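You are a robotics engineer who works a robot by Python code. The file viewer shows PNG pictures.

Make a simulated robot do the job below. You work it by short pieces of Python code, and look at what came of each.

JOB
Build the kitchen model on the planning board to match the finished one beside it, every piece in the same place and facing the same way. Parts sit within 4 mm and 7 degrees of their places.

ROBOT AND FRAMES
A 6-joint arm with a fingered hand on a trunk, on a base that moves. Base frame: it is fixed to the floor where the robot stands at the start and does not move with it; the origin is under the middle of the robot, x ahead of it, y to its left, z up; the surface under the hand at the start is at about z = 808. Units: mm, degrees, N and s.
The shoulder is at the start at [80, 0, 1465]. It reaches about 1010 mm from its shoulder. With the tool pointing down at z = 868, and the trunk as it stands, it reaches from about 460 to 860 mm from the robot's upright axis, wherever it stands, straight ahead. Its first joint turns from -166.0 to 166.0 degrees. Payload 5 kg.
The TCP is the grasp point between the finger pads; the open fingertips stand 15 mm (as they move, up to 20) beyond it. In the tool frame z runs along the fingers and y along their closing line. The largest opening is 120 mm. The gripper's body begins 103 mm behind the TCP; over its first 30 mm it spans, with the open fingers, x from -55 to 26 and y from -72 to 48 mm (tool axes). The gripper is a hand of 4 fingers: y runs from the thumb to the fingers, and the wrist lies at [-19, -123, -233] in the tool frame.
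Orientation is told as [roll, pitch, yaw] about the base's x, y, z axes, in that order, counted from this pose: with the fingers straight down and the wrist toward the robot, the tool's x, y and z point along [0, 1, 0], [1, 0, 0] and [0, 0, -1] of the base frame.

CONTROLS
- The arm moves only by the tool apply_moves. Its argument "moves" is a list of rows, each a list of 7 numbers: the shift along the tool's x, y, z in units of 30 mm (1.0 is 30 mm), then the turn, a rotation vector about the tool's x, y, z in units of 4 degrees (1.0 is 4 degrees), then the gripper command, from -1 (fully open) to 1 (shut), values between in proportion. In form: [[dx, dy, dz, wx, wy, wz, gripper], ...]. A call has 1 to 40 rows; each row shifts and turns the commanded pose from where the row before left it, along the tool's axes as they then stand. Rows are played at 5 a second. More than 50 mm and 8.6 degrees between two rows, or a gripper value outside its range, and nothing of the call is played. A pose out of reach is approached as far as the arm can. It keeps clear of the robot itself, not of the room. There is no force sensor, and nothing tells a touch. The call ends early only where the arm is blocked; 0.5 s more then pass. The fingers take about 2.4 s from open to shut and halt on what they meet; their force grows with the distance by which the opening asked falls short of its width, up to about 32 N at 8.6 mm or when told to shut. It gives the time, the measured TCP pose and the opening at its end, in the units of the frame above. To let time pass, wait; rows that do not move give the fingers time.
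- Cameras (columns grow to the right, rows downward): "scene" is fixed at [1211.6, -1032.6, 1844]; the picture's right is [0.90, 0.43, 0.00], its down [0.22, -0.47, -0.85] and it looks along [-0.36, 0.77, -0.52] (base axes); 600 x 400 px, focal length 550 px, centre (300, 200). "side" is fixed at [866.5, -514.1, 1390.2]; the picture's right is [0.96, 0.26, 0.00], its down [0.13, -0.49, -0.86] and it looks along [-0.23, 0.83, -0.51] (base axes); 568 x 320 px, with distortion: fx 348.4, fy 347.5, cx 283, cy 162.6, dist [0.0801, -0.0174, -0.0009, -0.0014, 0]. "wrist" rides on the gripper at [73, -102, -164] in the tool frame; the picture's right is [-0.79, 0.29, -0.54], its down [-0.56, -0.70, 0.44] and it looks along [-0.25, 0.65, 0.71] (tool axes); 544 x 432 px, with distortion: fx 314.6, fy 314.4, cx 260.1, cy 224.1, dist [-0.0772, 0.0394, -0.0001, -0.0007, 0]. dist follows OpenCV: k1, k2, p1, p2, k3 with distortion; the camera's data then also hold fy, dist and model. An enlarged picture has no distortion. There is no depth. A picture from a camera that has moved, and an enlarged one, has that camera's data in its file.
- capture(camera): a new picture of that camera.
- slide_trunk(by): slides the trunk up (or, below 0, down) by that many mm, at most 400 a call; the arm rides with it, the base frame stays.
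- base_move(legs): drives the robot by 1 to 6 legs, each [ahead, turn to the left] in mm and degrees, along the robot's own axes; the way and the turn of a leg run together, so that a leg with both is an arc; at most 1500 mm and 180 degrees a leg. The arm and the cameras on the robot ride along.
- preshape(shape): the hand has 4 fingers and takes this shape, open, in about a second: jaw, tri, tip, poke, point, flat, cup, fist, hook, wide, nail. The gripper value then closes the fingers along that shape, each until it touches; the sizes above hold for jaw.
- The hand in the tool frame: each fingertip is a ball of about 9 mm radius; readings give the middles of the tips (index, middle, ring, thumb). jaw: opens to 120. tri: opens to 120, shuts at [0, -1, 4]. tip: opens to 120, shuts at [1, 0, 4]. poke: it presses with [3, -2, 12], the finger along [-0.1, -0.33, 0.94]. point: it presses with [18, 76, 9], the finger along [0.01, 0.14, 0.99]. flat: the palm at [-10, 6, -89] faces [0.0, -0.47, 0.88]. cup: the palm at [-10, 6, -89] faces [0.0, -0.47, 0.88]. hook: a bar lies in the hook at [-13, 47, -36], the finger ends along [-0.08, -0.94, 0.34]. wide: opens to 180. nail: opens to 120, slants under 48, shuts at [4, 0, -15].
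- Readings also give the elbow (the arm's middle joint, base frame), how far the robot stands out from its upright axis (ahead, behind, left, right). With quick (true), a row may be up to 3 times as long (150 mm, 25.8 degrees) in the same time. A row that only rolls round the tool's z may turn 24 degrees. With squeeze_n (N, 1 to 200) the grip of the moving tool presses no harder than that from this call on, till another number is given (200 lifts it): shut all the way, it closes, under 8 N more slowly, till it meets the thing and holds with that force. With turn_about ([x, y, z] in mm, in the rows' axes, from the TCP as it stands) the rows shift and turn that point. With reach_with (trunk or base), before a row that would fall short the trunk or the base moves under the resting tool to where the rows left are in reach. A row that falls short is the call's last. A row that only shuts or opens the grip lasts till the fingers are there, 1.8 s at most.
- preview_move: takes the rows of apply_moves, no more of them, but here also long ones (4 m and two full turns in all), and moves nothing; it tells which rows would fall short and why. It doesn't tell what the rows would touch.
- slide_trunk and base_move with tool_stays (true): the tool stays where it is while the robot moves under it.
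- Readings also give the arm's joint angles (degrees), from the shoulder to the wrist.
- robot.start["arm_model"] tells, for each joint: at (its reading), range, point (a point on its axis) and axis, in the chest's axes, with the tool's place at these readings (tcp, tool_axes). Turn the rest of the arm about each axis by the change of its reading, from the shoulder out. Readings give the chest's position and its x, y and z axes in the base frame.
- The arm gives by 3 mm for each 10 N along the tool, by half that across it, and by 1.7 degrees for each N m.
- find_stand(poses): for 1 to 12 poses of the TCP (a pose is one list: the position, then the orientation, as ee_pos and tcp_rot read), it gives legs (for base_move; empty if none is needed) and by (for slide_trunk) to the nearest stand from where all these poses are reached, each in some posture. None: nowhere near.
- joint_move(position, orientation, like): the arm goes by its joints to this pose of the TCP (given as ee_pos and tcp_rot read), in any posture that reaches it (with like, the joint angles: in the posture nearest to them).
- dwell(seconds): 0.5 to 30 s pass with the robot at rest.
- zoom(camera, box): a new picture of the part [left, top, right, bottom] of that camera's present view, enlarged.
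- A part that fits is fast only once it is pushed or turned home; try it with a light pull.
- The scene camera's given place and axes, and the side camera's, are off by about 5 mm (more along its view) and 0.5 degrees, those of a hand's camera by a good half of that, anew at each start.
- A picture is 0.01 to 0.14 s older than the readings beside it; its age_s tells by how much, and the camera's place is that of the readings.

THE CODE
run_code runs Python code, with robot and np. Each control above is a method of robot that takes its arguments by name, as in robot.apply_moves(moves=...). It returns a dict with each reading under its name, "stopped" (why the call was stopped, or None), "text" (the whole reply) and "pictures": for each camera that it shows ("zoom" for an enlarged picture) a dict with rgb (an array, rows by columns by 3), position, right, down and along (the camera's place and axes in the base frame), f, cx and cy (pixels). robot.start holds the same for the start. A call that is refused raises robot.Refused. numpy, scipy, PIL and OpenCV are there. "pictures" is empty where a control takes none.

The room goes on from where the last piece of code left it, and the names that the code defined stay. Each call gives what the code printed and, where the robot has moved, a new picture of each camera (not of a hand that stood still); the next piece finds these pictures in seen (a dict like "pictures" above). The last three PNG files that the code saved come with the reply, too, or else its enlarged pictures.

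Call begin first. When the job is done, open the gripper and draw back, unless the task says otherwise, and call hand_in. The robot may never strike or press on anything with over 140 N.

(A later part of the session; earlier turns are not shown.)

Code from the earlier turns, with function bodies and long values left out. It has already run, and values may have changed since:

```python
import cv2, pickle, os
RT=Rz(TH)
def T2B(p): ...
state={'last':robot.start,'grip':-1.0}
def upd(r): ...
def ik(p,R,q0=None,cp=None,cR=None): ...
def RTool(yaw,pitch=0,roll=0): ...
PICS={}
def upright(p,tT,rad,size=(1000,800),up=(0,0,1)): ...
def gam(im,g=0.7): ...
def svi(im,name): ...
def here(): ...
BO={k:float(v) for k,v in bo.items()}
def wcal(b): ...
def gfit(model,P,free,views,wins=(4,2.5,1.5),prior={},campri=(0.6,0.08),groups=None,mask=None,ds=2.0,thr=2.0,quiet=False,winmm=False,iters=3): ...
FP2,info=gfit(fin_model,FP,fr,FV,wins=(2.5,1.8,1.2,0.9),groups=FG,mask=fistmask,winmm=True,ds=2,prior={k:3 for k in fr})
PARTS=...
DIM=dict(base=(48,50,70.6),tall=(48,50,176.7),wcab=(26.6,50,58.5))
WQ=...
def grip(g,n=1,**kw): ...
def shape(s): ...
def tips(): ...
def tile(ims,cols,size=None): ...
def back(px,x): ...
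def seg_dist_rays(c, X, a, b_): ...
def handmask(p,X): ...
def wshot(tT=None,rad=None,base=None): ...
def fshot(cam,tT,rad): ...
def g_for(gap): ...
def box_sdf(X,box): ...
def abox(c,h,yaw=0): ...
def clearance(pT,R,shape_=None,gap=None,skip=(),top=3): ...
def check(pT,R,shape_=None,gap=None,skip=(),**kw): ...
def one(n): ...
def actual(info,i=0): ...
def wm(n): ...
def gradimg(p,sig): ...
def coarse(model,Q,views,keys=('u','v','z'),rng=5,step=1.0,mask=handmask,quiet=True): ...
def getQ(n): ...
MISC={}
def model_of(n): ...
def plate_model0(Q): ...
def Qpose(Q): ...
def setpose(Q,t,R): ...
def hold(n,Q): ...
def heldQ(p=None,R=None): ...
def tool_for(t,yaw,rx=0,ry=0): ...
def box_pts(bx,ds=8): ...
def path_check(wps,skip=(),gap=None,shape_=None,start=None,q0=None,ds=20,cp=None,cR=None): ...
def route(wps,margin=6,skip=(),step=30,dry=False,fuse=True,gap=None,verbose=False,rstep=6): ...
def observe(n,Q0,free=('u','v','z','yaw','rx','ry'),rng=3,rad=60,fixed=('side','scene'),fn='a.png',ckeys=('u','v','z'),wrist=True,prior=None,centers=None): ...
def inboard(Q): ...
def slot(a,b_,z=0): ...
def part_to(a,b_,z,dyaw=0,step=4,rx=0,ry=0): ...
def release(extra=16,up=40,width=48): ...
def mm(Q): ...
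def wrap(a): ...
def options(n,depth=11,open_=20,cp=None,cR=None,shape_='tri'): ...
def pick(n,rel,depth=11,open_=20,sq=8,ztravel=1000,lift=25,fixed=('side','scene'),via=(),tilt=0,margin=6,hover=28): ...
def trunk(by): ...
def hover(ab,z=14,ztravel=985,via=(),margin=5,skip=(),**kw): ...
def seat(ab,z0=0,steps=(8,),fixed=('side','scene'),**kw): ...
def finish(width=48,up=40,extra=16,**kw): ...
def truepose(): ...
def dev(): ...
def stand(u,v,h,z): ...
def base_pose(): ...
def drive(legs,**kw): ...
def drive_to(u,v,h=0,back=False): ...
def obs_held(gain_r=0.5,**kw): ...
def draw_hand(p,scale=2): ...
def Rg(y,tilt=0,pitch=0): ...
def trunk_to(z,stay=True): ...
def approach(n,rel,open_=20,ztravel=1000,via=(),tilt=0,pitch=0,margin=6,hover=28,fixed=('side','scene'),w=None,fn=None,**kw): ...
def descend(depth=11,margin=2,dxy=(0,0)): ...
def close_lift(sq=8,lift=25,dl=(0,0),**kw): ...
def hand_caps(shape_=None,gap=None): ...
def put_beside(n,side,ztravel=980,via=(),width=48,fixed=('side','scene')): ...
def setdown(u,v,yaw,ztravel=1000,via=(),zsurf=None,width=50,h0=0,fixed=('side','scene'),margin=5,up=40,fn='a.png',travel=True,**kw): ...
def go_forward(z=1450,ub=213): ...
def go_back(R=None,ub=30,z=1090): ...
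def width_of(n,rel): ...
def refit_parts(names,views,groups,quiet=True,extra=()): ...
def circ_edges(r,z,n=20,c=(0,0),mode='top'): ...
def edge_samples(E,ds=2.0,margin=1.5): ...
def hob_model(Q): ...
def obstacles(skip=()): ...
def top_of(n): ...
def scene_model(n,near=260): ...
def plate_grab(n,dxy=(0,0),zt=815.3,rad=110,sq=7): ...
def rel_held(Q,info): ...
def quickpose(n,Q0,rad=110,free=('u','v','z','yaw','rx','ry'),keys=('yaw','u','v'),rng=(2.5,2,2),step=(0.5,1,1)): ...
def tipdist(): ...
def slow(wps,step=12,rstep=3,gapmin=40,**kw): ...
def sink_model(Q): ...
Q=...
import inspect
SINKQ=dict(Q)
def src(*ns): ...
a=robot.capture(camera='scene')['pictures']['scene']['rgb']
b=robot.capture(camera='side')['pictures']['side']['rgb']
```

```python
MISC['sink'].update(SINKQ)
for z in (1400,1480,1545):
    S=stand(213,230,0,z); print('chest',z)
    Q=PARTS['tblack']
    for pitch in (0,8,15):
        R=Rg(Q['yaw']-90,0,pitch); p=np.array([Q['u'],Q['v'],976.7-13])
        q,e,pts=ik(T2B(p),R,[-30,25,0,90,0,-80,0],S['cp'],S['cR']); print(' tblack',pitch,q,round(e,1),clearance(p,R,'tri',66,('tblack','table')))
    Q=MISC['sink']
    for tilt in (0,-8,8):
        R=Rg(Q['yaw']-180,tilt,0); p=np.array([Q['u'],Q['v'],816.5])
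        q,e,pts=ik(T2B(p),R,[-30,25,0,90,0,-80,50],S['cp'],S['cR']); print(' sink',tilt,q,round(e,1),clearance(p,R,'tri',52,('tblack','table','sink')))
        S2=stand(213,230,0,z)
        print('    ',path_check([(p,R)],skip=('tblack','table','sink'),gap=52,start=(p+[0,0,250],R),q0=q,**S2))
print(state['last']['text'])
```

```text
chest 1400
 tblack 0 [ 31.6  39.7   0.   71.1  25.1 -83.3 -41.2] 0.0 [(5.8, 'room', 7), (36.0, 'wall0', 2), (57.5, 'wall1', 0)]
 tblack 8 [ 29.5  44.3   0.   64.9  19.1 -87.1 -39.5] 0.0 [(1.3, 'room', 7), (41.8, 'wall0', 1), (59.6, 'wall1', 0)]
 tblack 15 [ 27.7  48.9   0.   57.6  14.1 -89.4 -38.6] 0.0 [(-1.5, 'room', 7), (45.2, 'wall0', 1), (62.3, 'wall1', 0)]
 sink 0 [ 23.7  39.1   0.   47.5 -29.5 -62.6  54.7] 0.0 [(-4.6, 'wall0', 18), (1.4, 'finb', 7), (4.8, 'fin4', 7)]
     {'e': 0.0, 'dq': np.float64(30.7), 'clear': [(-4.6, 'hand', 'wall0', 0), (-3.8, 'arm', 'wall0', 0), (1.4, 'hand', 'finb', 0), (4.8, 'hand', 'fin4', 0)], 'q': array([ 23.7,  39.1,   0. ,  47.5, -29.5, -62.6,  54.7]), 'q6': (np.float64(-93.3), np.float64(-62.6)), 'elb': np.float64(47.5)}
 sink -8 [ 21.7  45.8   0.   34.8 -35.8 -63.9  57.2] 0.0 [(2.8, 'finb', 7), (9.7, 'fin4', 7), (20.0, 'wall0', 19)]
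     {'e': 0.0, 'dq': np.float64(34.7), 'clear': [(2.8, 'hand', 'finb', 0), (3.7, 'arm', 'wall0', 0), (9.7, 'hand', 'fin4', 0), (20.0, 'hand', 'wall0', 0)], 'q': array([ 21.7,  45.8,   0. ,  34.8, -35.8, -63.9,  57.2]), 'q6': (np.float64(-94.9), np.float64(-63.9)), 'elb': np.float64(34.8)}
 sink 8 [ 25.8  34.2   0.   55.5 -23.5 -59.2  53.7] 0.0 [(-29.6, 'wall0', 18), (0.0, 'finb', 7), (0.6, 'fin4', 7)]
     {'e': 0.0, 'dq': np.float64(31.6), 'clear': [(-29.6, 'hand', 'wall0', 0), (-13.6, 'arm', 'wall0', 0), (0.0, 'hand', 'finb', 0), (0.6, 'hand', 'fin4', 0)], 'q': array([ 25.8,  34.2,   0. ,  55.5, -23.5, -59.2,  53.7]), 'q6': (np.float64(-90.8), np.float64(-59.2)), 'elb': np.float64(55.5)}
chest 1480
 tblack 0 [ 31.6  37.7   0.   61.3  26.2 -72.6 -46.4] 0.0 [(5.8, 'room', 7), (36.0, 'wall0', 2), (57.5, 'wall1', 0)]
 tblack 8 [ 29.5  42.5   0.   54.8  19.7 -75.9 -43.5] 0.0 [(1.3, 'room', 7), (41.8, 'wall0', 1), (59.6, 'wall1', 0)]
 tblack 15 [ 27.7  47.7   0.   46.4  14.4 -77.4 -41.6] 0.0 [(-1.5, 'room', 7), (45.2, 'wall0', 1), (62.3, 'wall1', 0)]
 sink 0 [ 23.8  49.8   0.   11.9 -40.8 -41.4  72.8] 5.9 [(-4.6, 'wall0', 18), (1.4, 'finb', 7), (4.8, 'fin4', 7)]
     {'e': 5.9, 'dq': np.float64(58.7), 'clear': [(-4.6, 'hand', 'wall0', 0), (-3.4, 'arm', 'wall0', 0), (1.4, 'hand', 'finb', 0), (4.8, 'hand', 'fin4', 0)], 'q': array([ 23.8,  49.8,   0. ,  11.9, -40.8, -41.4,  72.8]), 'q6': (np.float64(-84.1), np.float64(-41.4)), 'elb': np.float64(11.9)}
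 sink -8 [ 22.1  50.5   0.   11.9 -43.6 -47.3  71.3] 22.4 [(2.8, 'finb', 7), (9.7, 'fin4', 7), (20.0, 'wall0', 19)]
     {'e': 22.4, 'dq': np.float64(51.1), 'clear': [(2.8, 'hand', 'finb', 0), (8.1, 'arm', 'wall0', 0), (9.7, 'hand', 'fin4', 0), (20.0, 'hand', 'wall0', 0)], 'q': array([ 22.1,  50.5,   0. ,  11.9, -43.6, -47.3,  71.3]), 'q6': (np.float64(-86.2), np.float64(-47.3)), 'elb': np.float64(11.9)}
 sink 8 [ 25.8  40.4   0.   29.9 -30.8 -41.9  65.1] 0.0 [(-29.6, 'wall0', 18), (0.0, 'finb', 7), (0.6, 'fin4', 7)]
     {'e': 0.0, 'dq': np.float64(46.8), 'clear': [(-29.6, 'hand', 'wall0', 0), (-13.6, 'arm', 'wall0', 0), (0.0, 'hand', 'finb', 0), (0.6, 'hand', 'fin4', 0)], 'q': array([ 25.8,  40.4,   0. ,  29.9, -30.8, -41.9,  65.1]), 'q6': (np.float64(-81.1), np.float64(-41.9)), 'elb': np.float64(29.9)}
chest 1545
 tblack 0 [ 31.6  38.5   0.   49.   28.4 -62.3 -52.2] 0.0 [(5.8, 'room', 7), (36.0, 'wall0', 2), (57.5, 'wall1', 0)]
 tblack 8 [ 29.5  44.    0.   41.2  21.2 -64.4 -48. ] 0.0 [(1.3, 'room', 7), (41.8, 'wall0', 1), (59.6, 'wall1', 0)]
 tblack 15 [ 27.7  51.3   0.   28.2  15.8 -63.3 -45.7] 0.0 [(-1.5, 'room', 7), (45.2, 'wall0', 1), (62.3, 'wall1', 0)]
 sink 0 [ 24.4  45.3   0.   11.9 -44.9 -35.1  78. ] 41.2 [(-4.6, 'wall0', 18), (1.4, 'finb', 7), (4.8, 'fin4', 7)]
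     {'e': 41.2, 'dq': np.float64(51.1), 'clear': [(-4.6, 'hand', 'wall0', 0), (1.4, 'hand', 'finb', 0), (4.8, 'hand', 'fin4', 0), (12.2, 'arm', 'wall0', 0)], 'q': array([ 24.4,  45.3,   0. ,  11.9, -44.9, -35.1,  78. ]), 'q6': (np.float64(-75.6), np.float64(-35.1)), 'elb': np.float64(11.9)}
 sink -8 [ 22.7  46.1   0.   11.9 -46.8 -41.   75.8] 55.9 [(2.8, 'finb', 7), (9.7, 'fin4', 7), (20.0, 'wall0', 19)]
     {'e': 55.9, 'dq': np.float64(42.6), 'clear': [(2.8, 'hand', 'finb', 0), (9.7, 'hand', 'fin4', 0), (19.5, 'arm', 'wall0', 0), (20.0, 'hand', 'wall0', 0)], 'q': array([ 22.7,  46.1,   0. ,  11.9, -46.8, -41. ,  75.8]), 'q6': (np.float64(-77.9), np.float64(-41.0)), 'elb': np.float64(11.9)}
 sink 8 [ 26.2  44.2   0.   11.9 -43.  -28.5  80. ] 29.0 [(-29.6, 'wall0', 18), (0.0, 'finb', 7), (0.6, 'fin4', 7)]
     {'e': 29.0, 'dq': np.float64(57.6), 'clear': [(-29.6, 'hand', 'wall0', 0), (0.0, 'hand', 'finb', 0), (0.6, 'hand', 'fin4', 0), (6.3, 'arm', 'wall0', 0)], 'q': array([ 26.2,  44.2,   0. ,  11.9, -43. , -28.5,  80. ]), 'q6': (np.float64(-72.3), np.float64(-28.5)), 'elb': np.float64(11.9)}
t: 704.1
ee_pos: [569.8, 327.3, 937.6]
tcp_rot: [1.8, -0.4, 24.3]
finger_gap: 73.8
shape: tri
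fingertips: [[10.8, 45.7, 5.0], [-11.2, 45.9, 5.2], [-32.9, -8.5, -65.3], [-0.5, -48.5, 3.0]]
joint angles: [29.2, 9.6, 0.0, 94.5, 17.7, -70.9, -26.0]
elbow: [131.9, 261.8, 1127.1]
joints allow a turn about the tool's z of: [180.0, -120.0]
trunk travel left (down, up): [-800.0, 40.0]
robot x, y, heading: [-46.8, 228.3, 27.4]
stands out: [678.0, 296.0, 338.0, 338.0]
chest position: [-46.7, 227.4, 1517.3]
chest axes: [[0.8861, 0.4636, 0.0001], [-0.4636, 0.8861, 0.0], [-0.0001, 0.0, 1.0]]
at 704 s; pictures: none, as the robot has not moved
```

```python
Q=MISC['sink']; res=[]
for rel in (0,-90,180):
    w=Q['d'] if rel!=-90 else Q['w']
    for sh in ('tri','tip'):
        for tilt in range(-30,31,5):
            for pitch in (-15,-10,-5,0,5,10):
                R=Rg(wrap(Q['yaw']+rel),tilt,pitch); p=np.array([Q['u'],Q['v'],813.0])-(RT.T@R)[:,2]*4.3
                sk=('table','sink')+(('tblack',) if rel!=-90 else ())
                c=clearance(p,R,sh,w+14,sk); res.append((rel,sh,tilt,pitch,c))
for rel in (0,-90,180):
    for sh in ('tri','tip'):
        L=[r for r in res if r[0]==rel and r[1]==sh and r[4][0][0]>4]
        L.sort(key=lambda r:abs(r[2])+abs(r[3])*1.5)
        for r in L[:5]: print(r)
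        print()
```

```text
(0, 'tri', -10, 0, [(10.0, 'fin4', 2), (15.8, 'holder', 4), (16.2, 'finb', 1)])
(0, 'tri', -5, 5, [(7.5, 'room', 19), (16.1, 'holder', 4), (18.2, 'finb', 0)])
(0, 'tri', -15, 0, [(7.5, 'fin4', 2), (13.2, 'holder', 4), (15.5, 'finb', 1)])
(0, 'tri', -10, -5, [(5.1, 'fin4', 2), (12.6, 'finb', 1), (13.3, 'room', 19)])
(0, 'tri', -10, 5, [(13.3, 'holder', 4), (15.7, 'fin4', 2), (18.0, 'finb', 0)])

(0, 'tip', -10, 0, [(10.0, 'fin4', 2), (16.2, 'finb', 1), (21.6, 'room', 19)])
(0, 'tip', -5, 5, [(7.5, 'room', 19), (18.2, 'finb', 0), (18.5, 'fin4', 2)])
(0, 'tip', -15, 0, [(7.5, 'fin4', 2), (15.5, 'finb', 1), (19.1, 'wall0', 5)])
(0, 'tip', -10, -5, [(5.1, 'fin4', 2), (12.6, 'finb', 1), (13.3, 'room', 19)])
(0, 'tip', -10, 5, [(15.7, 'fin4', 2), (18.0, 'finb', 0), (23.7, 'wall0', 5)])

(-90, 'tri', 0, -5, [(5.1, 'wall0', 20), (21.6, 'tblack', 4), (27.5, 'room', 7)])
(-90, 'tri', 5, -5, [(10.0, 'wall0', 20), (24.2, 'fin4', 9), (25.2, 'tblack', 4)])
(-90, 'tri', 0, -10, [(5.0, 'wall0', 13), (22.1, 'tblack', 4), (27.5, 'fin4', 9)])
(-90, 'tri', 10, -5, [(15.7, 'wall0', 20), (18.7, 'fin4', 9), (24.8, 'room', 7)])
(-90, 'tri', 5, -10, [(18.4, 'wall0', 13), (22.2, 'fin4', 9), (25.4, 'tblack', 4)])

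(-90, 'tip', 0, -5, [(5.1, 'wall0', 20), (22.8, 'tblack', 5), (29.2, 'fin4', 9)])
(-90, 'tip', 5, -5, [(10.0, 'wall0', 20), (24.2, 'fin4', 9), (31.2, 'tblack', 5)])
(-90, 'tip', 0, -10, [(5.0, 'wall0', 13), (23.9, 'tblack', 5), (27.5, 'fin4', 9)])
(-90, 'tip', 10, -5, [(15.7, 'wall0', 20), (18.7, 'fin4', 9), (31.5, 'finb', 10)])
(-90, 'tip', 5, -10, [(18.4, 'wall0', 13), (22.2, 'fin4', 9), (31.7, 'finb', 1)])

(180, 'tri', -5, 0, [(4.1, 'finb', 7), (8.7, 'fin4', 7), (11.6, 'wall0', 18)])
(180, 'tri', -10, 0, [(5.0, 'finb', 7), (12.1, 'fin4', 7), (21.9, 'room', 21)])
(180, 'tri', -15, 0, [(5.8, 'finb', 7), (8.4, 'room', 21), (15.1, 'fin4', 7)])
(180, 'tri', -10, -5, [(9.1, 'finb', 7), (14.0, 'fin4', 7), (14.2, 'wall0', 19)])
(180, 'tri', -15, -5, [(10.0, 'finb', 7), (13.1, 'room', 21), (16.8, 'fin4', 7)])

(180, 'tip', -5, 0, [(11.6, 'wall0', 18), (15.3, 'finb', 4), (25.6, 'fin4', 11)])
(180, 'tip', -10, 0, [(15.5, 'finb', 4), (21.9, 'room', 21), (26.6, 'wall0', 19)])
(180, 'tip', -5, 5, [(12.2, 'finb', 4), (18.8, 'wall0', 18), (20.4, 'fin4', 11)])
(180, 'tip', -15, 0, [(8.4, 'room', 21), (15.6, 'finb', 4), (29.1, 'fin4', 11)])
(180, 'tip', 0, 10, [(9.3, 'finb', 4), (10.5, 'wall0', 18), (12.6, 'fin4', 11)])
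at 704 s; pictures: none, as the robot has not moved
```

```python
Q=MISC['sink']
for dy in (0,4):
  for tilt in (8,10,12,15):
    for pitch in (-2,-3,-4):
        R=Rg(wrap(Q['yaw']-90+dy),tilt,pitch); p=np.array([Q['u'],Q['v'],812.5])-(RT.T@R)[:,2]*4.3
        S=stand(213,230,0,1400); q,e,pts=ik(T2B(p+[0,0,250]),R,[-30,25,0,90,0,-80,0],S['cp'],S['cR'])
        c=path_check([(p,R)],skip=('table','sink'),gap=56,start=(p+[0,0,250],R),q0=q,**S)
        print(dy,tilt,pitch,c['e'],c['clear'][:3],c['q6'],c['elb'])
# final placement
R=Rg(BO['yaw']-90,10,-3); p=slot(76.9,26.3,84)
S=stand(30,230,0,1520); q,e,pts=ik(T2B(p+[0,0,100]),R,[-30,25,0,90,0,-80,70],S['cp'],S['cR'])
print(path_check([(p,R)],skip=('table','sink','counter'),gap=56,start=(p+[0,0,100],R),q0=q,**S))
S=stand(100,230,0,1480); q,e,pts=ik(T2B(p+[0,0,100]),R,[-30,25,0,90,0,-80,70],S['cp'],S['cR'])
print(path_check([(p,R)],skip=('table','sink','counter'),gap=56,start=(p+[0,0,100],R),q0=q,**S))
```

```text
0 8 -2 23.7 [(4.8, 'hand', 'wall0', 0), (22.3, 'hand', 'fin4', 0), (22.6, 'hand', 'room', 0)] (np.float64(-91.8), np.float64(-58.3)) 11.9
0 8 -3 23.2 [(7.4, 'hand', 'wall0', 0), (21.8, 'hand', 'fin4', 0), (23.3, 'hand', 'room', 0)] (np.float64(-91.5), np.float64(-58.3)) 11.9
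0 8 -4 22.7 [(10.3, 'hand', 'wall0', 0), (21.3, 'hand', 'fin4', 0), (24.0, 'hand', 'room', 0)] (np.float64(-91.3), np.float64(-58.3)) 11.9
0 10 -2 29.1 [(7.8, 'hand', 'wall0', 0), (20.1, 'hand', 'fin4', 0), (22.1, 'hand', 'room', 0)] (np.float64(-91.7), np.float64(-59.4)) 11.9
0 10 -3 28.6 [(10.0, 'hand', 'wall0', 0), (19.6, 'hand', 'fin4', 0), (22.8, 'hand', 'room', 0)] (np.float64(-91.5), np.float64(-59.4)) 11.9
0 10 -4 28.2 [(12.5, 'hand', 'wall0', 0), (19.1, 'hand', 'fin4', 0), (23.5, 'hand', 'room', 0)] (np.float64(-91.2), np.float64(-59.3)) 11.9
0 12 -2 34.5 [(8.2, 'hand', 'wall0', 0), (17.9, 'hand', 'fin4', 0), (21.6, 'hand', 'room', 0)] (np.float64(-91.5), np.float64(-60.4)) 11.9
0 12 -3 34.1 [(11.4, 'hand', 'wall0', 0), (17.4, 'hand', 'fin4', 0), (22.3, 'hand', 'room', 0)] (np.float64(-91.3), np.float64(-60.4)) 11.9
0 12 -4 33.7 [(14.5, 'hand', 'wall0', 0), (16.9, 'hand', 'fin4', 0), (23.0, 'hand', 'room', 0)] (np.float64(-91.1), np.float64(-60.4)) 11.9
0 15 -2 42.8 [(9.3, 'hand', 'wall0', 0), (15.0, 'hand', 'fin4', 0), (20.9, 'hand', 'room', 0)] (np.float64(-90.8), np.float64(-61.9)) 11.9
0 15 -3 42.3 [(12.4, 'hand', 'wall0', 0), (14.4, 'hand', 'fin4', 0), (21.5, 'hand', 'room', 0)] (np.float64(-90.7), np.float64(-61.9)) 11.9
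0 15 -4 42.0 [(13.9, 'hand', 'fin4', 0), (15.5, 'hand', 'wall0', 0), (22.1, 'hand', 'fin2', 0)] (np.float64(-90.6), np.float64(-61.9)) 11.9
4 8 -2 30.2 [(9.6, 'hand', 'wall0', 0), (22.2, 'hand', 'tblack', 0), (23.1, 'hand', 'fin4', 0)] (np.float64(-92.3), np.float64(-60.2)) 11.9
4 8 -3 29.9 [(12.0, 'hand', 'wall0', 0), (22.2, 'hand', 'tblack', 0), (22.5, 'hand', 'fin4', 0)] (np.float64(-92.1), np.float64(-60.2)) 11.9
4 8 -4 29.6 [(14.6, 'hand', 'wall0', 0), (21.8, 'hand', 'fin4', 0), (22.3, 'hand', 'tblack', 0)] (np.float64(-91.9), np.float64(-60.2)) 11.9
4 10 -2 35.8 [(10.7, 'hand', 'wall0', 0), (21.1, 'hand', 'fin4', 0), (22.6, 'hand', 'room', 0)] (np.float64(-92.0), np.float64(-61.3)) 11.9
4 10 -3 35.5 [(13.8, 'hand', 'wall0', 0), (20.4, 'hand', 'fin4', 0), (22.7, 'hand', 'tblack', 0)] (np.float64(-91.9), np.float64(-61.3)) 11.9
4 10 -4 35.2 [(16.9, 'hand', 'wall0', 0), (19.7, 'hand', 'fin4', 0), (22.8, 'hand', 'tblack', 0)] (np.float64(-91.7), np.float64(-61.3)) 11.9
4 12 -2 41.3 [(10.8, 'hand', 'wall0', 0), (19.2, 'hand', 'fin4', 0), (22.0, 'hand', 'room', 0)] (np.float64(-91.5), np.float64(-62.3)) 11.9
4 12 -3 41.0 [(14.0, 'hand', 'wall0', 0), (18.5, 'hand', 'fin4', 0), (22.7, 'hand', 'room', 0)] (np.float64(-91.4), np.float64(-62.3)) 11.9
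4 12 -4 40.8 [(17.1, 'hand', 'wall0', 0), (17.8, 'hand', 'fin4', 0), (23.3, 'hand', 'tblack', 0)] (np.float64(-91.3), np.float64(-62.3)) 11.9
4 15 -2 49.7 [(14.0, 'hand', 'wall0', 0), (16.6, 'hand', 'fin4', 0), (21.1, 'hand', 'room', 0)] (np.float64(-89.9), np.float64(-63.8)) 11.9
4 15 -3 49.5 [(15.9, 'hand', 'fin4', 0), (16.9, 'hand', 'wall0', 0), (21.8, 'hand', 'room', 0)] (np.float64(-90.0), np.float64(-63.8)) 11.9
4 15 -4 49.2 [(15.2, 'hand', 'fin4', 0), (19.8, 'hand', 'wall0', 0), (21.1, 'hand', 'fin2', 0)] (np.float64(-90.1), np.float64(-63.8)) 11.9
{'e': 0.0, 'dq': np.float64(3.5), 'clear': [(-3.1, 'hand', 'orange', 0), (-1.6, 'hand', 'dish', 0), (3.6, 'hand', 'green', 0), (22.3, 'hand', 'oven', 0)], 'q': array([  1.3,  15.1,   0. ,  78.3, -40.1, -84.3,  93.4]), 'q6': (np.float64(-94.3), np.float64(-84.3)), 'elb': np.float64(78.3)}
{'e': 0.0, 'dq': np.float64(2.9), 'clear': [(-3.1, 'hand', 'orange', 0), (-1.6, 'hand', 'dish', 0), (3.6, 'hand', 'green', 0), (22.3, 'hand', 'oven', 0)], 'q': array([  1.6,   5.2,   0. ,  98.1, -39.8, -91.7,  86.9]), 'q6': (np.float64(-101.7), np.float64(-91.7)), 'elb': np.float64(98.1)}
at 704 s; pictures: none, as the robot has not moved
```

```python
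grip(g_for(58))
c,h=base_pose(); p_,R_=here()
route([(np.r_[p_[:2],1000],R_),([c[0]+585,230,1060],RTool(0))])
drive([[213-c[0],0]])
RS=Rg(wrap(MISC['sink']['yaw']-90+2),10,-3)
route([([800,0,1070],RS),([800,-185,1060],RS),([850,-185,960],RS)])
trunk_to(1320)
pS=np.array([MISC['sink']['u'],MISC['sink']['v'],812.5])-(RT.T@RS)[:,2]*4.3
route([([pS[0],-170,920],RS),(pS+[0,0,55],RS),(pS,RS)],skip=('table','sink'),dry=True)
```

```text
at [ 638.4  229.3 1060.2] err [-0.5 -0.7  0.2] rot [0.1, -0.2, -0.1] gap 59.5 q [  5.7   6.8   0.  120.2   1.9 -89.7  -2.3]
base [ 211.8  233.8 1518.3] 2.7 [92.6, 297.3, 27.6] tcp [ 796.5  236.3 1059.5]
route {'e': 18.0, 'dq': np.float64(12.8), 'clear': [(26.9, 'hand', 'wall0', 2), (59.8, 'hand', 'fin2', 2), (69.8, 'hand', 'tblack', 2), (81.3, 'hand', 'fin4', 2)], 'q': array([ 51.7,  58.4,   0. ,  11.9,  43.7, -68.4, -83.2]), 'q6': (np.float64(-100.7), np.float64(-68.4)), 'elb': np.float64(11.9)}
Traceback (most recent call last):
  File "code104", line 7, in <module>
    route([([800,0,1070],RS),([800,-185,1060],RS),([850,-185,960],RS)])
    ~~~~~^^^^^^^^^^^^^^^^^^^^^^^^^^^^^^^^^^^^^^^^^^^^^^^^^^^^^^^^^^^^^^
  File "code32", line 50, in route
    if not ok: raise RuntimeError('route refused')
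               ^^^^^^^^^^^^^^^^^^^^^^^^^^^^^^^^^^^
RuntimeError: route refused
at 710 s; pictures: scene, wrist, side
```

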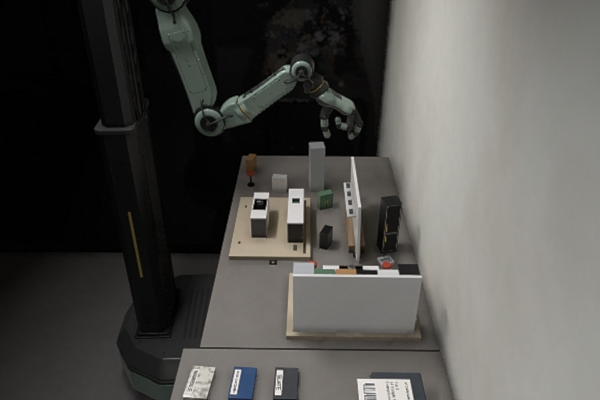

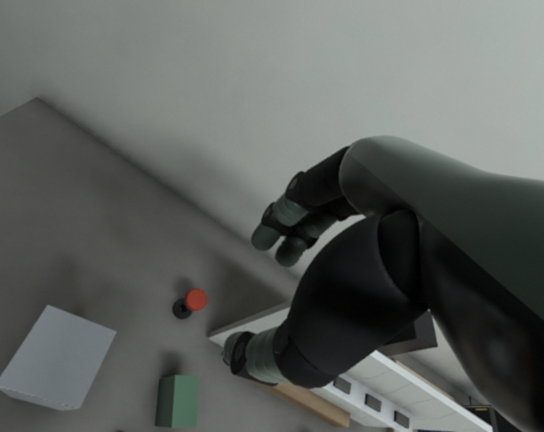

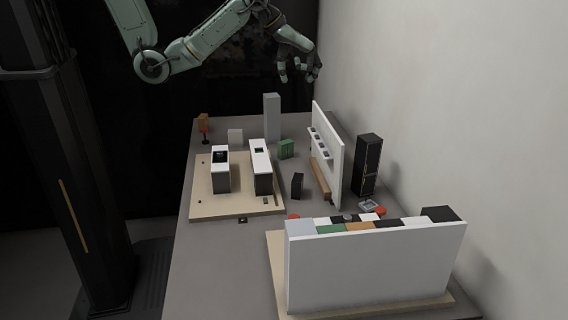

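```python
route([([800,0,1070],RS),([800,-185,1060],RS)])
trunk_to(1440)
route([([850,-185,960],RS)])
trunk_to(1320)
pS=np.array([MISC['sink']['u'],MISC['sink']['v'],812.5])-(RT.T@RS)[:,2]*4.3
route([([pS[0],-170,920],RS),(pS+[0,0,55],RS),(pS,RS)],skip=('table','sink'),dry=True)
```

```text
at [ 799.4 -186.2 1059.4] err [-0.6 -1.2 -0.6] rot [-0.17, 0.15, -0.11] gap 59.5 q [ 55.2  47.2   0.   50.9  41.  -93.7 -66.7]
chest [91.9, 300.8, 1440.5] tcp [ 799.6 -187.6 1060.6] [55.2, 49.2, 0.0, 60.3, 42.0, -102.1, -59.1]
at [ 851.4 -183.3  959. ] err [ 1.4  1.7 -1. ] rot [0.17, -0.15, 0.1] gap 59.5 q [ 51.7  56.5   0.   28.3  41.5 -81.5 -72.9]
chest [92.4, 300.4, 1320.2] tcp [ 850.5 -182.2  959.5] [51.7, 55.8, 0.0, 50.0, 41.3, -97.2, -59.0]
route {'e': 10.8, 'dq': np.float64(13.3), 'clear': [(12.8, 'hand', 'wall0', 2), (19.9, 'hand', 'fin4', 2), (21.4, 'hand', 'room', 0), (24.2, 'hand', 'tblack', 2)], 'q': array([ 44.3,  62.6,   0. ,  11.9,  42.9, -67.6, -74.5]), 'q6': (np.float64(-93.6), np.float64(-67.6)), 'elb': np.float64(2.0)}
at 721 s; pictures: scene, wrist, side
```

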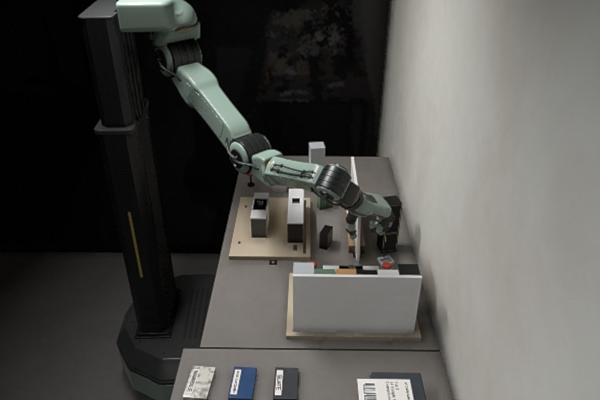

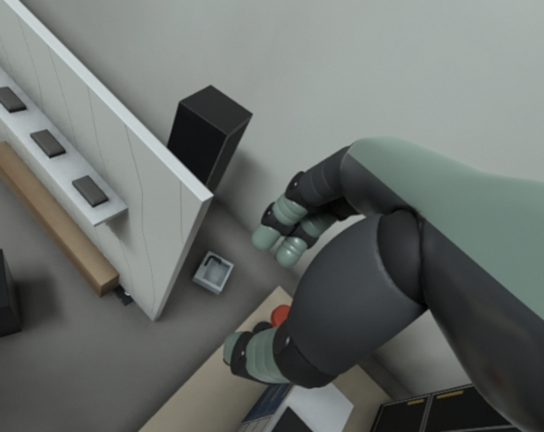

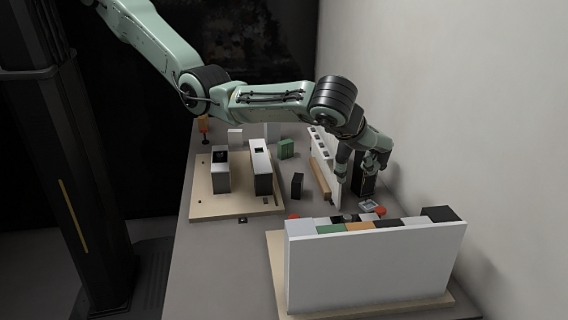

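```python
Qm,info=observe('sink',MISC['sink'],free=('u','v','yaw','z'),ckeys=('u','v'),rng=3,rad=45); print(actual(info)[0]-here()[0])
c,h=base_pose()
for z in (1280,1250,1220,1180):
    S=stand(c[0],c[1],h,z); q,e,pts=ik(T2B(here()[0]),RS,state['last']['joint angles'],S['cp'],S['cR'])
    print(z,path_check([([pS[0],-170,920],RS),(pS+[0,0,55],RS),(pS,RS)],skip=('table','sink'),q0=q,**S))
```

```text
u=923.72(0.08) v=-129.92(0.16) yaw=109.46(0.11) z=816.67(0.14) | n [511, 139, 262, 278] med 0.26 inl 0.68
[ 0.3 -1.6  0.2]
1280 {'e': 0.2, 'dq': np.float64(17.0), 'clear': [(12.8, 'hand', 'wall0', 2), (19.9, 'hand', 'fin4', 2), (21.4, 'hand', 'room', 0), (24.2, 'hand', 'tblack', 2)], 'q': array([ 44.4,  65.6,   0. ,  11.9,  42.2, -71.2, -72.2]), 'q6': (np.float64(-97.6), np.float64(-71.2)), 'elb': np.float64(11.9)}
1250 {'e': 0.0, 'dq': np.float64(11.0), 'clear': [(12.8, 'hand', 'wall0', 2), (19.9, 'hand', 'fin4', 2), (21.4, 'hand', 'room', 0), (24.2, 'hand', 'tblack', 2)], 'q': array([ 44.4,  59.7,   0. ,  29.7,  40.2, -80.2, -64.1]), 'q6': (np.float64(-100.2), np.float64(-80.2)), 'elb': np.float64(26.1)}
1220 {'e': 0.0, 'dq': np.float64(9.2), 'clear': [(12.8, 'hand', 'wall0', 2), (19.9, 'hand', 'fin4', 2), (21.4, 'hand', 'room', 0), (24.2, 'hand', 'tblack', 2)], 'q': array([ 44.4,  58.9,   0. ,  36.5,  39.7, -84.7, -60.3]), 'q6': (np.float64(-102.5), np.float64(-84.7)), 'elb': np.float64(30.3)}
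1180 {'e': 0.0, 'dq': np.float64(8.0), 'clear': [(12.8, 'hand', 'wall0', 2), (19.9, 'hand', 'fin4', 2), (21.4, 'hand', 'room', 0), (24.2, 'hand', 'tblack', 2)], 'q': array([ 44.4,  59.3,   0. ,  42.3,  39.5, -89.5, -56.3]), 'q6': (np.float64(-105.2), np.float64(-89.5)), 'elb': np.float64(33.2)}
at 721 s; pictures: a.png
```

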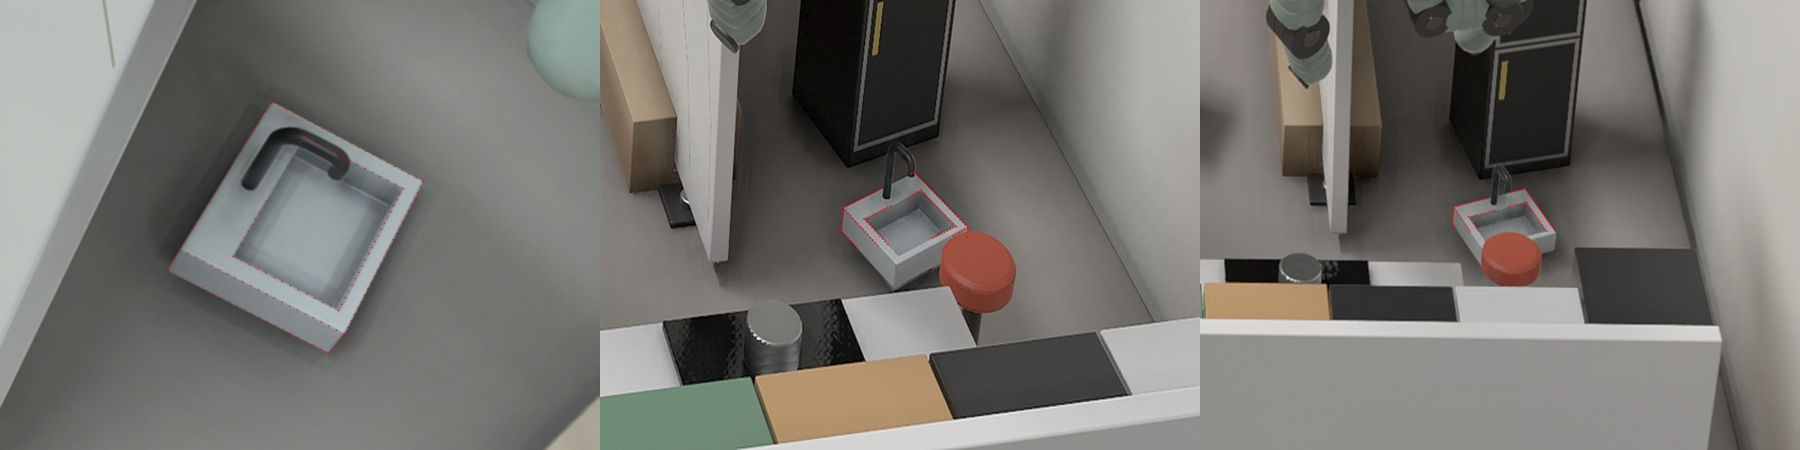

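```python
MISC['sink'].update(Qm)
trunk_to(1220)
RS=Rg(wrap(MISC['sink']['yaw']-90+2),10,-3)
pS=np.array([MISC['sink']['u'],MISC['sink']['v'],812.5])-(RT.T@RS)[:,2]*4.3
route([([pS[0],-170,920],RS),(pS+[0,-8,60],RS)],skip=('table','sink'),step=15); upd(robot.dwell(seconds=0.5))
svi(tile([gam(fshot('side',[860,-130,950],130)['rgb']),gam(fshot('scene',[860,-130,950],130)['rgb'])],2,(900,560)),'b.png')
```

```text
chest [92.5, 301.0, 1219.5] tcp [ 850.2 -182.5  960. ] [51.8, 61.3, 0.0, 55.7, 42.8, -105.6, -51.4]
at [ 923.5 -138.2  878.1] err [-0.3  0.5  1.4] rot [0.04, 0.45, 0.15] gap 59.5 q [ 44.9  61.4   0.   41.3  39.4 -90.8 -55.8]
at 727 s; pictures: scene, wrist, side, b.png
```

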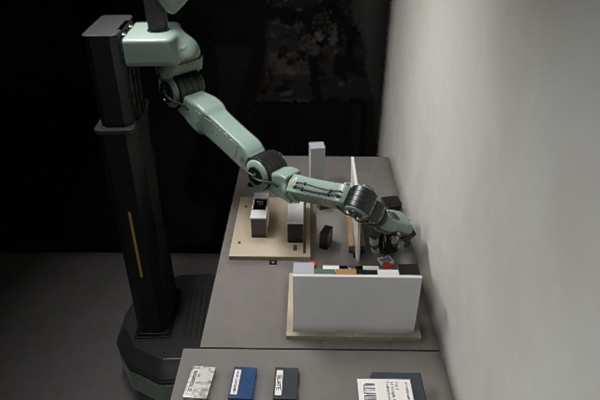

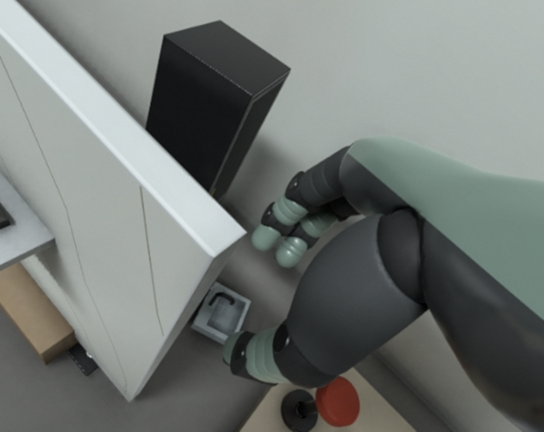

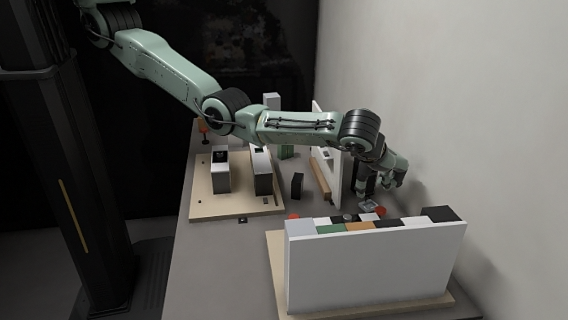

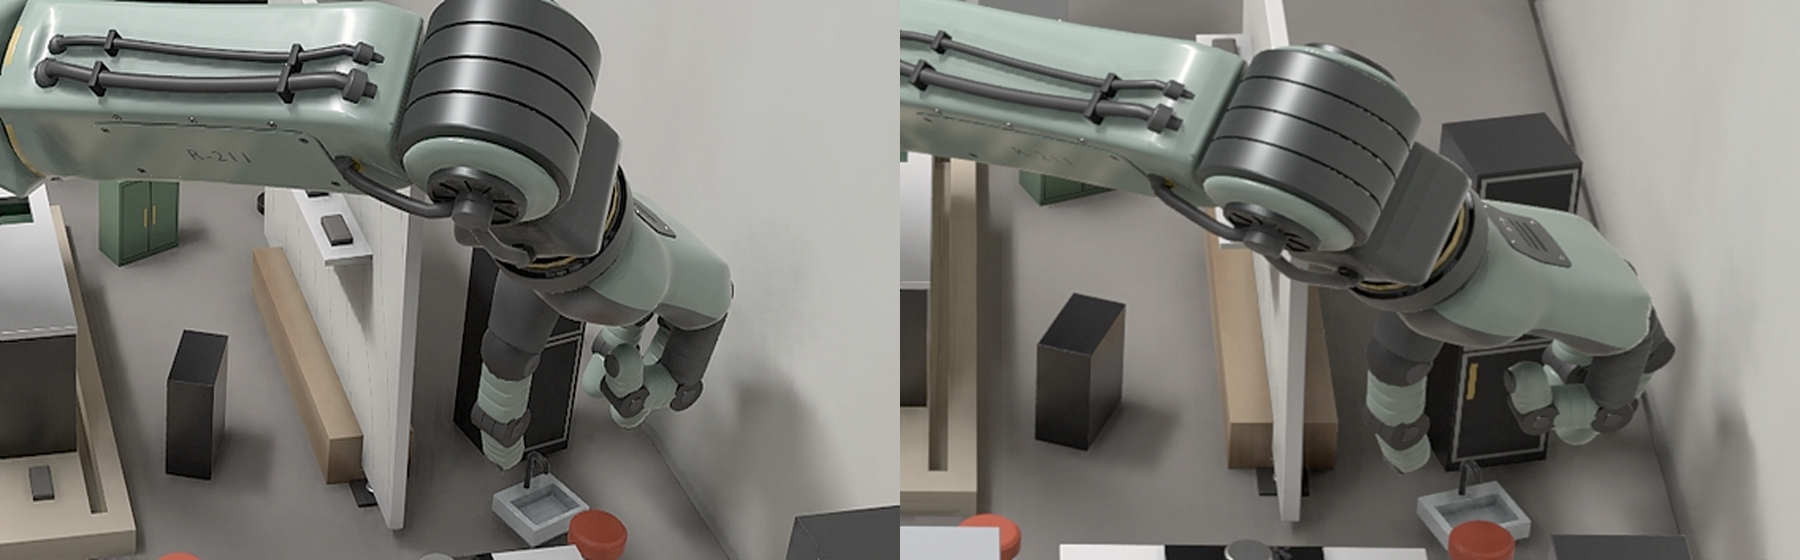

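```python
def wallpose(fn=None):
    V=[fshot('side',[WQ['u'],WQ['v']-100,WQ['z']+100],130),fshot('scene',[WQ['u'],WQ['v']-100,WQ['z']+100],130)]
    m,m1=scene_model('wall'); Q,info=gfit(m1,dict(WQ),['u','yaw','ry'],V,wins=(1.6,1,0.7),groups=[-1,-1],mask=handmask,winmm=True,ds=1.5,campri=None)
    return Q
Qm,info=observe('sink',MISC['sink'],free=('u','v','yaw'),rng=0,rad=45,fn=None); off=actual(info)[0]-here()[0]; print('off',off, 'dev',dev())
route([(pS+[0,-4,25]-0.6*off,RS)],skip=('table','sink'),step=8,fuse=False); upd(robot.dwell(seconds=0.5))
wallpose()
Qm,info=observe('sink',MISC['sink'],free=('u','v','yaw'),rng=0,rad=45); off=actual(info)[0]-here()[0]; print('off',off)
```

```text
u=923.75(0.05) v=-130.06(0.07) yaw=109.67(0.13) | n [421, 138, 198, 181] med 0.25 inl 0.69
off [ 0.1 -1.  -0.7] dev [-0.5 -1.  -0.3 -0.4  0.3 -0.1]
at [ 923.6 -134.9  839.9] err [-0.1 -0.8 -2.2] rot [0.04, -0.09, 0.34] gap 59.5 q [ 44.8  59.6   0.   38.9  39.8 -87.2 -58.6]
u=842.78(0.13) yaw=-0.74(0.03) ry=-1.90(0.06) | n [529, 135] med 0.37 inl 0.64
u=923.70(0.07) v=-129.89(0.10) yaw=109.59(0.16) | n [92, 97, 127, 119] med 0.20 inl 0.69
off [ 0.  -0.9 -2.4]
at 729 s; pictures: scene, wrist, side, a.png
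```

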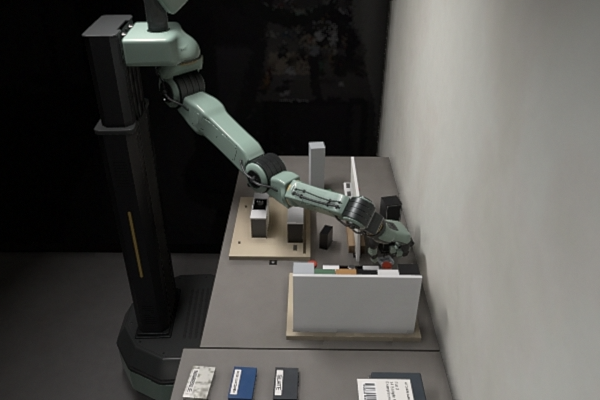

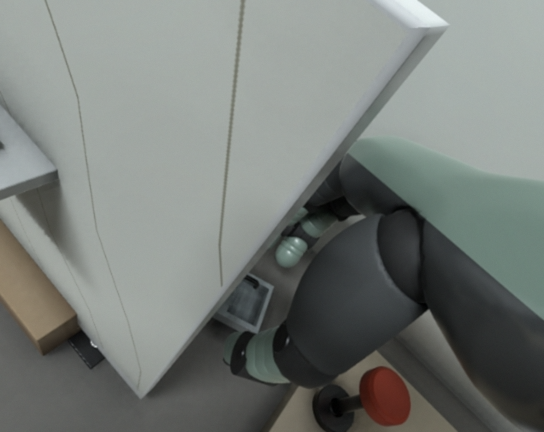

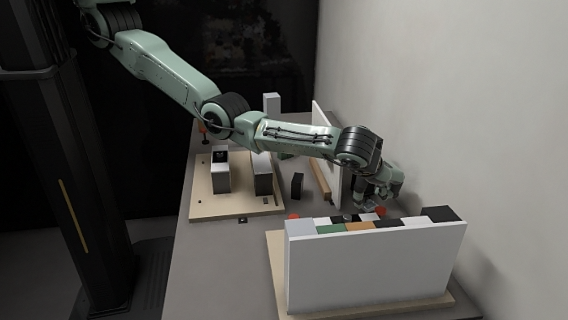

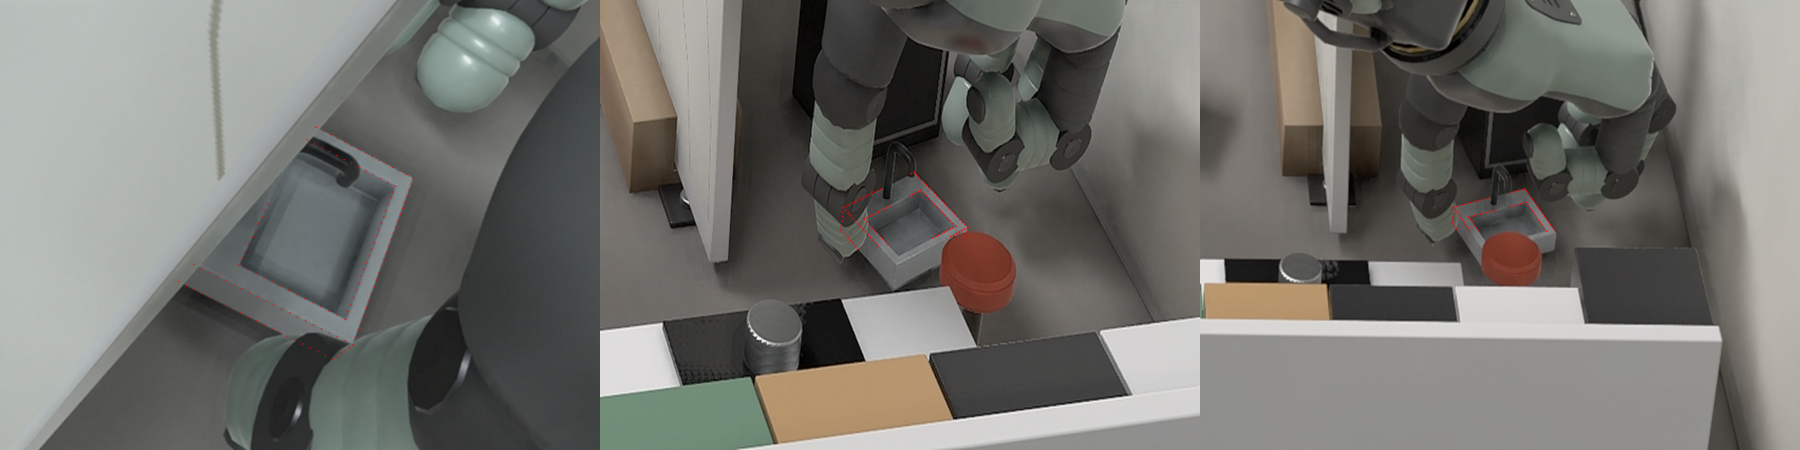

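```python
def tips_in(Q,info):
    pa,Ra=actual(info); Rt=RT.T@Ra; t,Rp=Qpose(Q); tp=tips(); return np.round((tp[[0,1,3]]@Rt.T+pa-t)@Rp,1).tolist()
route([(pS+[0,-1,10]-0.7*off,RS)],skip=('table','sink'),step=5,fuse=False); upd(robot.dwell(seconds=0.5))
Qm,info=observe('sink',MISC['sink'],free=('u','v','yaw'),rng=0,rad=45,fn=None); off=actual(info)[0]-here()[0]; print('off',off,tips_in(Qm,info))
route([(pS+[1,0,0.3]-off,RS)],skip=('table','sink'),step=4,fuse=False); upd(robot.dwell(seconds=0.5))
wallpose()
Qm,info=observe('sink',MISC['sink'],free=('u','v','yaw'),rng=0,rad=45); off=actual(info)[0]-here()[0]; print('off',off,tips_in(Qm,info))
```

```text
at [ 924.4 -131.1  826.9] err [ 0.6 -0.1 -1.5] rot [0.04, -0.09, 0.34] gap 59.5 q [ 44.5  58.8   0.   38.2  39.8 -86.  -59.3]
u=923.76(0.08) v=-129.89(0.10) yaw=109.90(0.27) | n [61, 56, 111, 82] med 0.29 inl 0.61
off [-0.2 -0.6 -1. ] [[11.9, -38.4, 10.1], [-10.9, -38.5, 6.5], [-2.0, 41.2, 5.5]]
at [ 926.1 -130.7  816.8] err [ 1.1 -0.6 -1.3] rot [0.04, -0.09, 0.34] gap 59.2 q [ 44.4  59.1   0.   35.9  39.9 -84.4 -60.5]
u=842.65(0.10) yaw=-0.70(0.03) ry=-1.88(0.04) | n [505, 231] med 0.29 inl 0.70
u=923.80(0.09) v=-129.89(0.11) yaw=109.94(0.32) | n [53, 51, 94, 53] med 0.34 inl 0.58
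off [ 0.2 -0.6 -0.5] [[12.0, -40.3, 0.2], [-10.8, -40.4, -3.4], [-1.6, 38.0, -5.1]]
at 732 s; pictures: scene, wrist, side, a.png
```

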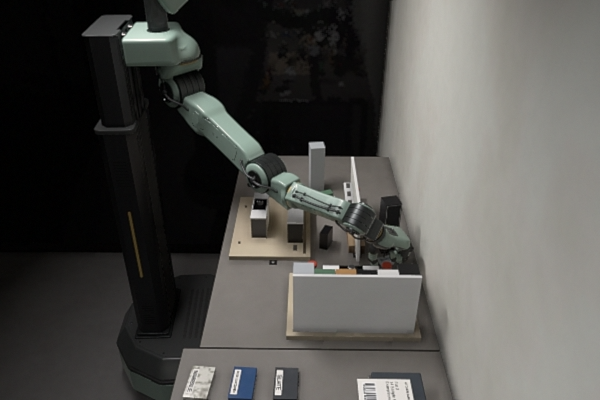

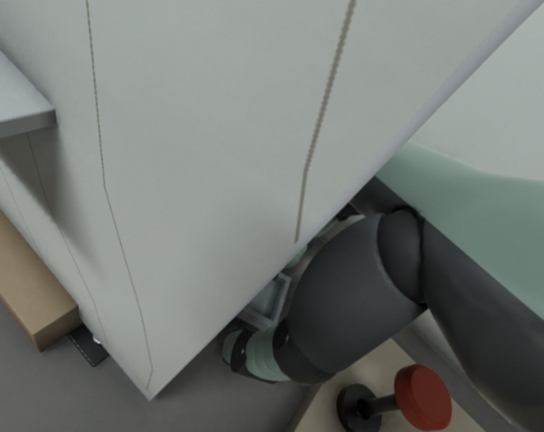

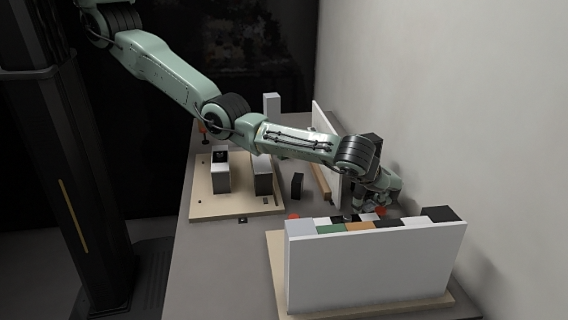

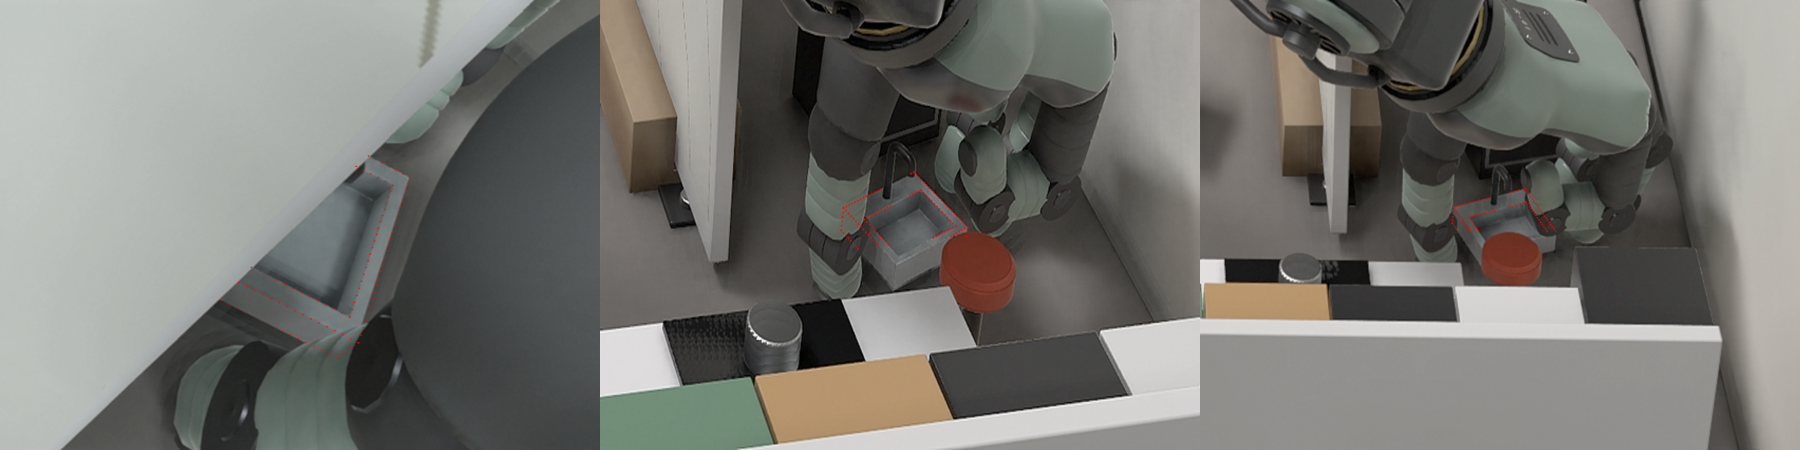

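```python
p_,R_=here(); RS=Rg(wrap(MISC['sink']['yaw']-90+2),10,-1.5)
route([(p_+[0,0,-0.8],RS)],skip=('table','sink'),step=4,fuse=False); upd(robot.dwell(seconds=0.5))
Qm,info=observe('sink',MISC['sink'],free=('u','v','yaw'),rng=0,rad=45,fn=None); off=actual(info)[0]-here()[0]; print('off',off,tips_in(Qm,info),tips())
r=grip(1,squeeze_n=5); r=grip(1,2); print(r['finger_gap'],tips())
Qm,info=observe('sink',MISC['sink'],rng=3,rad=45); print(tips_in(Qm,info)); wallpose();
```

```text
at [ 924.7 -129.1  816.4] err [-0.3  1.1 -0.9] rot [-0.13, 0.06, 0.23] gap 58.8 q [ 43.9  59.8   0.   35.1  38.1 -84.6 -59.8]
u=923.77(0.09) v=-129.81(0.11) yaw=109.54(0.42) | n [22, 19, 100, 53] med 0.39 inl 0.53
off [-0.4 -0.2 -0.7] [[12.9, -39.7, -1.8], [-9.8, -39.7, -4.6], [-1.2, 39.4, -3.7]] [[ 11.5  39.5   4.9]
 [-11.3  38.6   3.7]
 [-32.9  -7.2 -65.2]
 [  0.6 -40.1   2.7]]
35.3 [[ 11.1  24.4   4.4]
 [-11.4  24.    4.2]
 [-33.6  -8.6 -67.2]
 [ -0.2 -31.8   3.1]]
u=921.59(0.37) v=-130.25(0.61) z=816.12(0.53) yaw=110.23(0.80) rx=-0.12(1.30) ry=-0.13(0.54) | n [9, 9, 74, 24] med 0.46 inl 0.51
[[11.5, -27.3, -0.9], [-10.7, -27.6, -4.5], [-1.3, 28.6, -3.1]]
u=842.74(0.10) yaw=-0.73(0.03) ry=-1.90(0.04) | n [564, 212] med 0.33 inl 0.66
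at 735 s; pictures: scene, wrist, side, a.png
```

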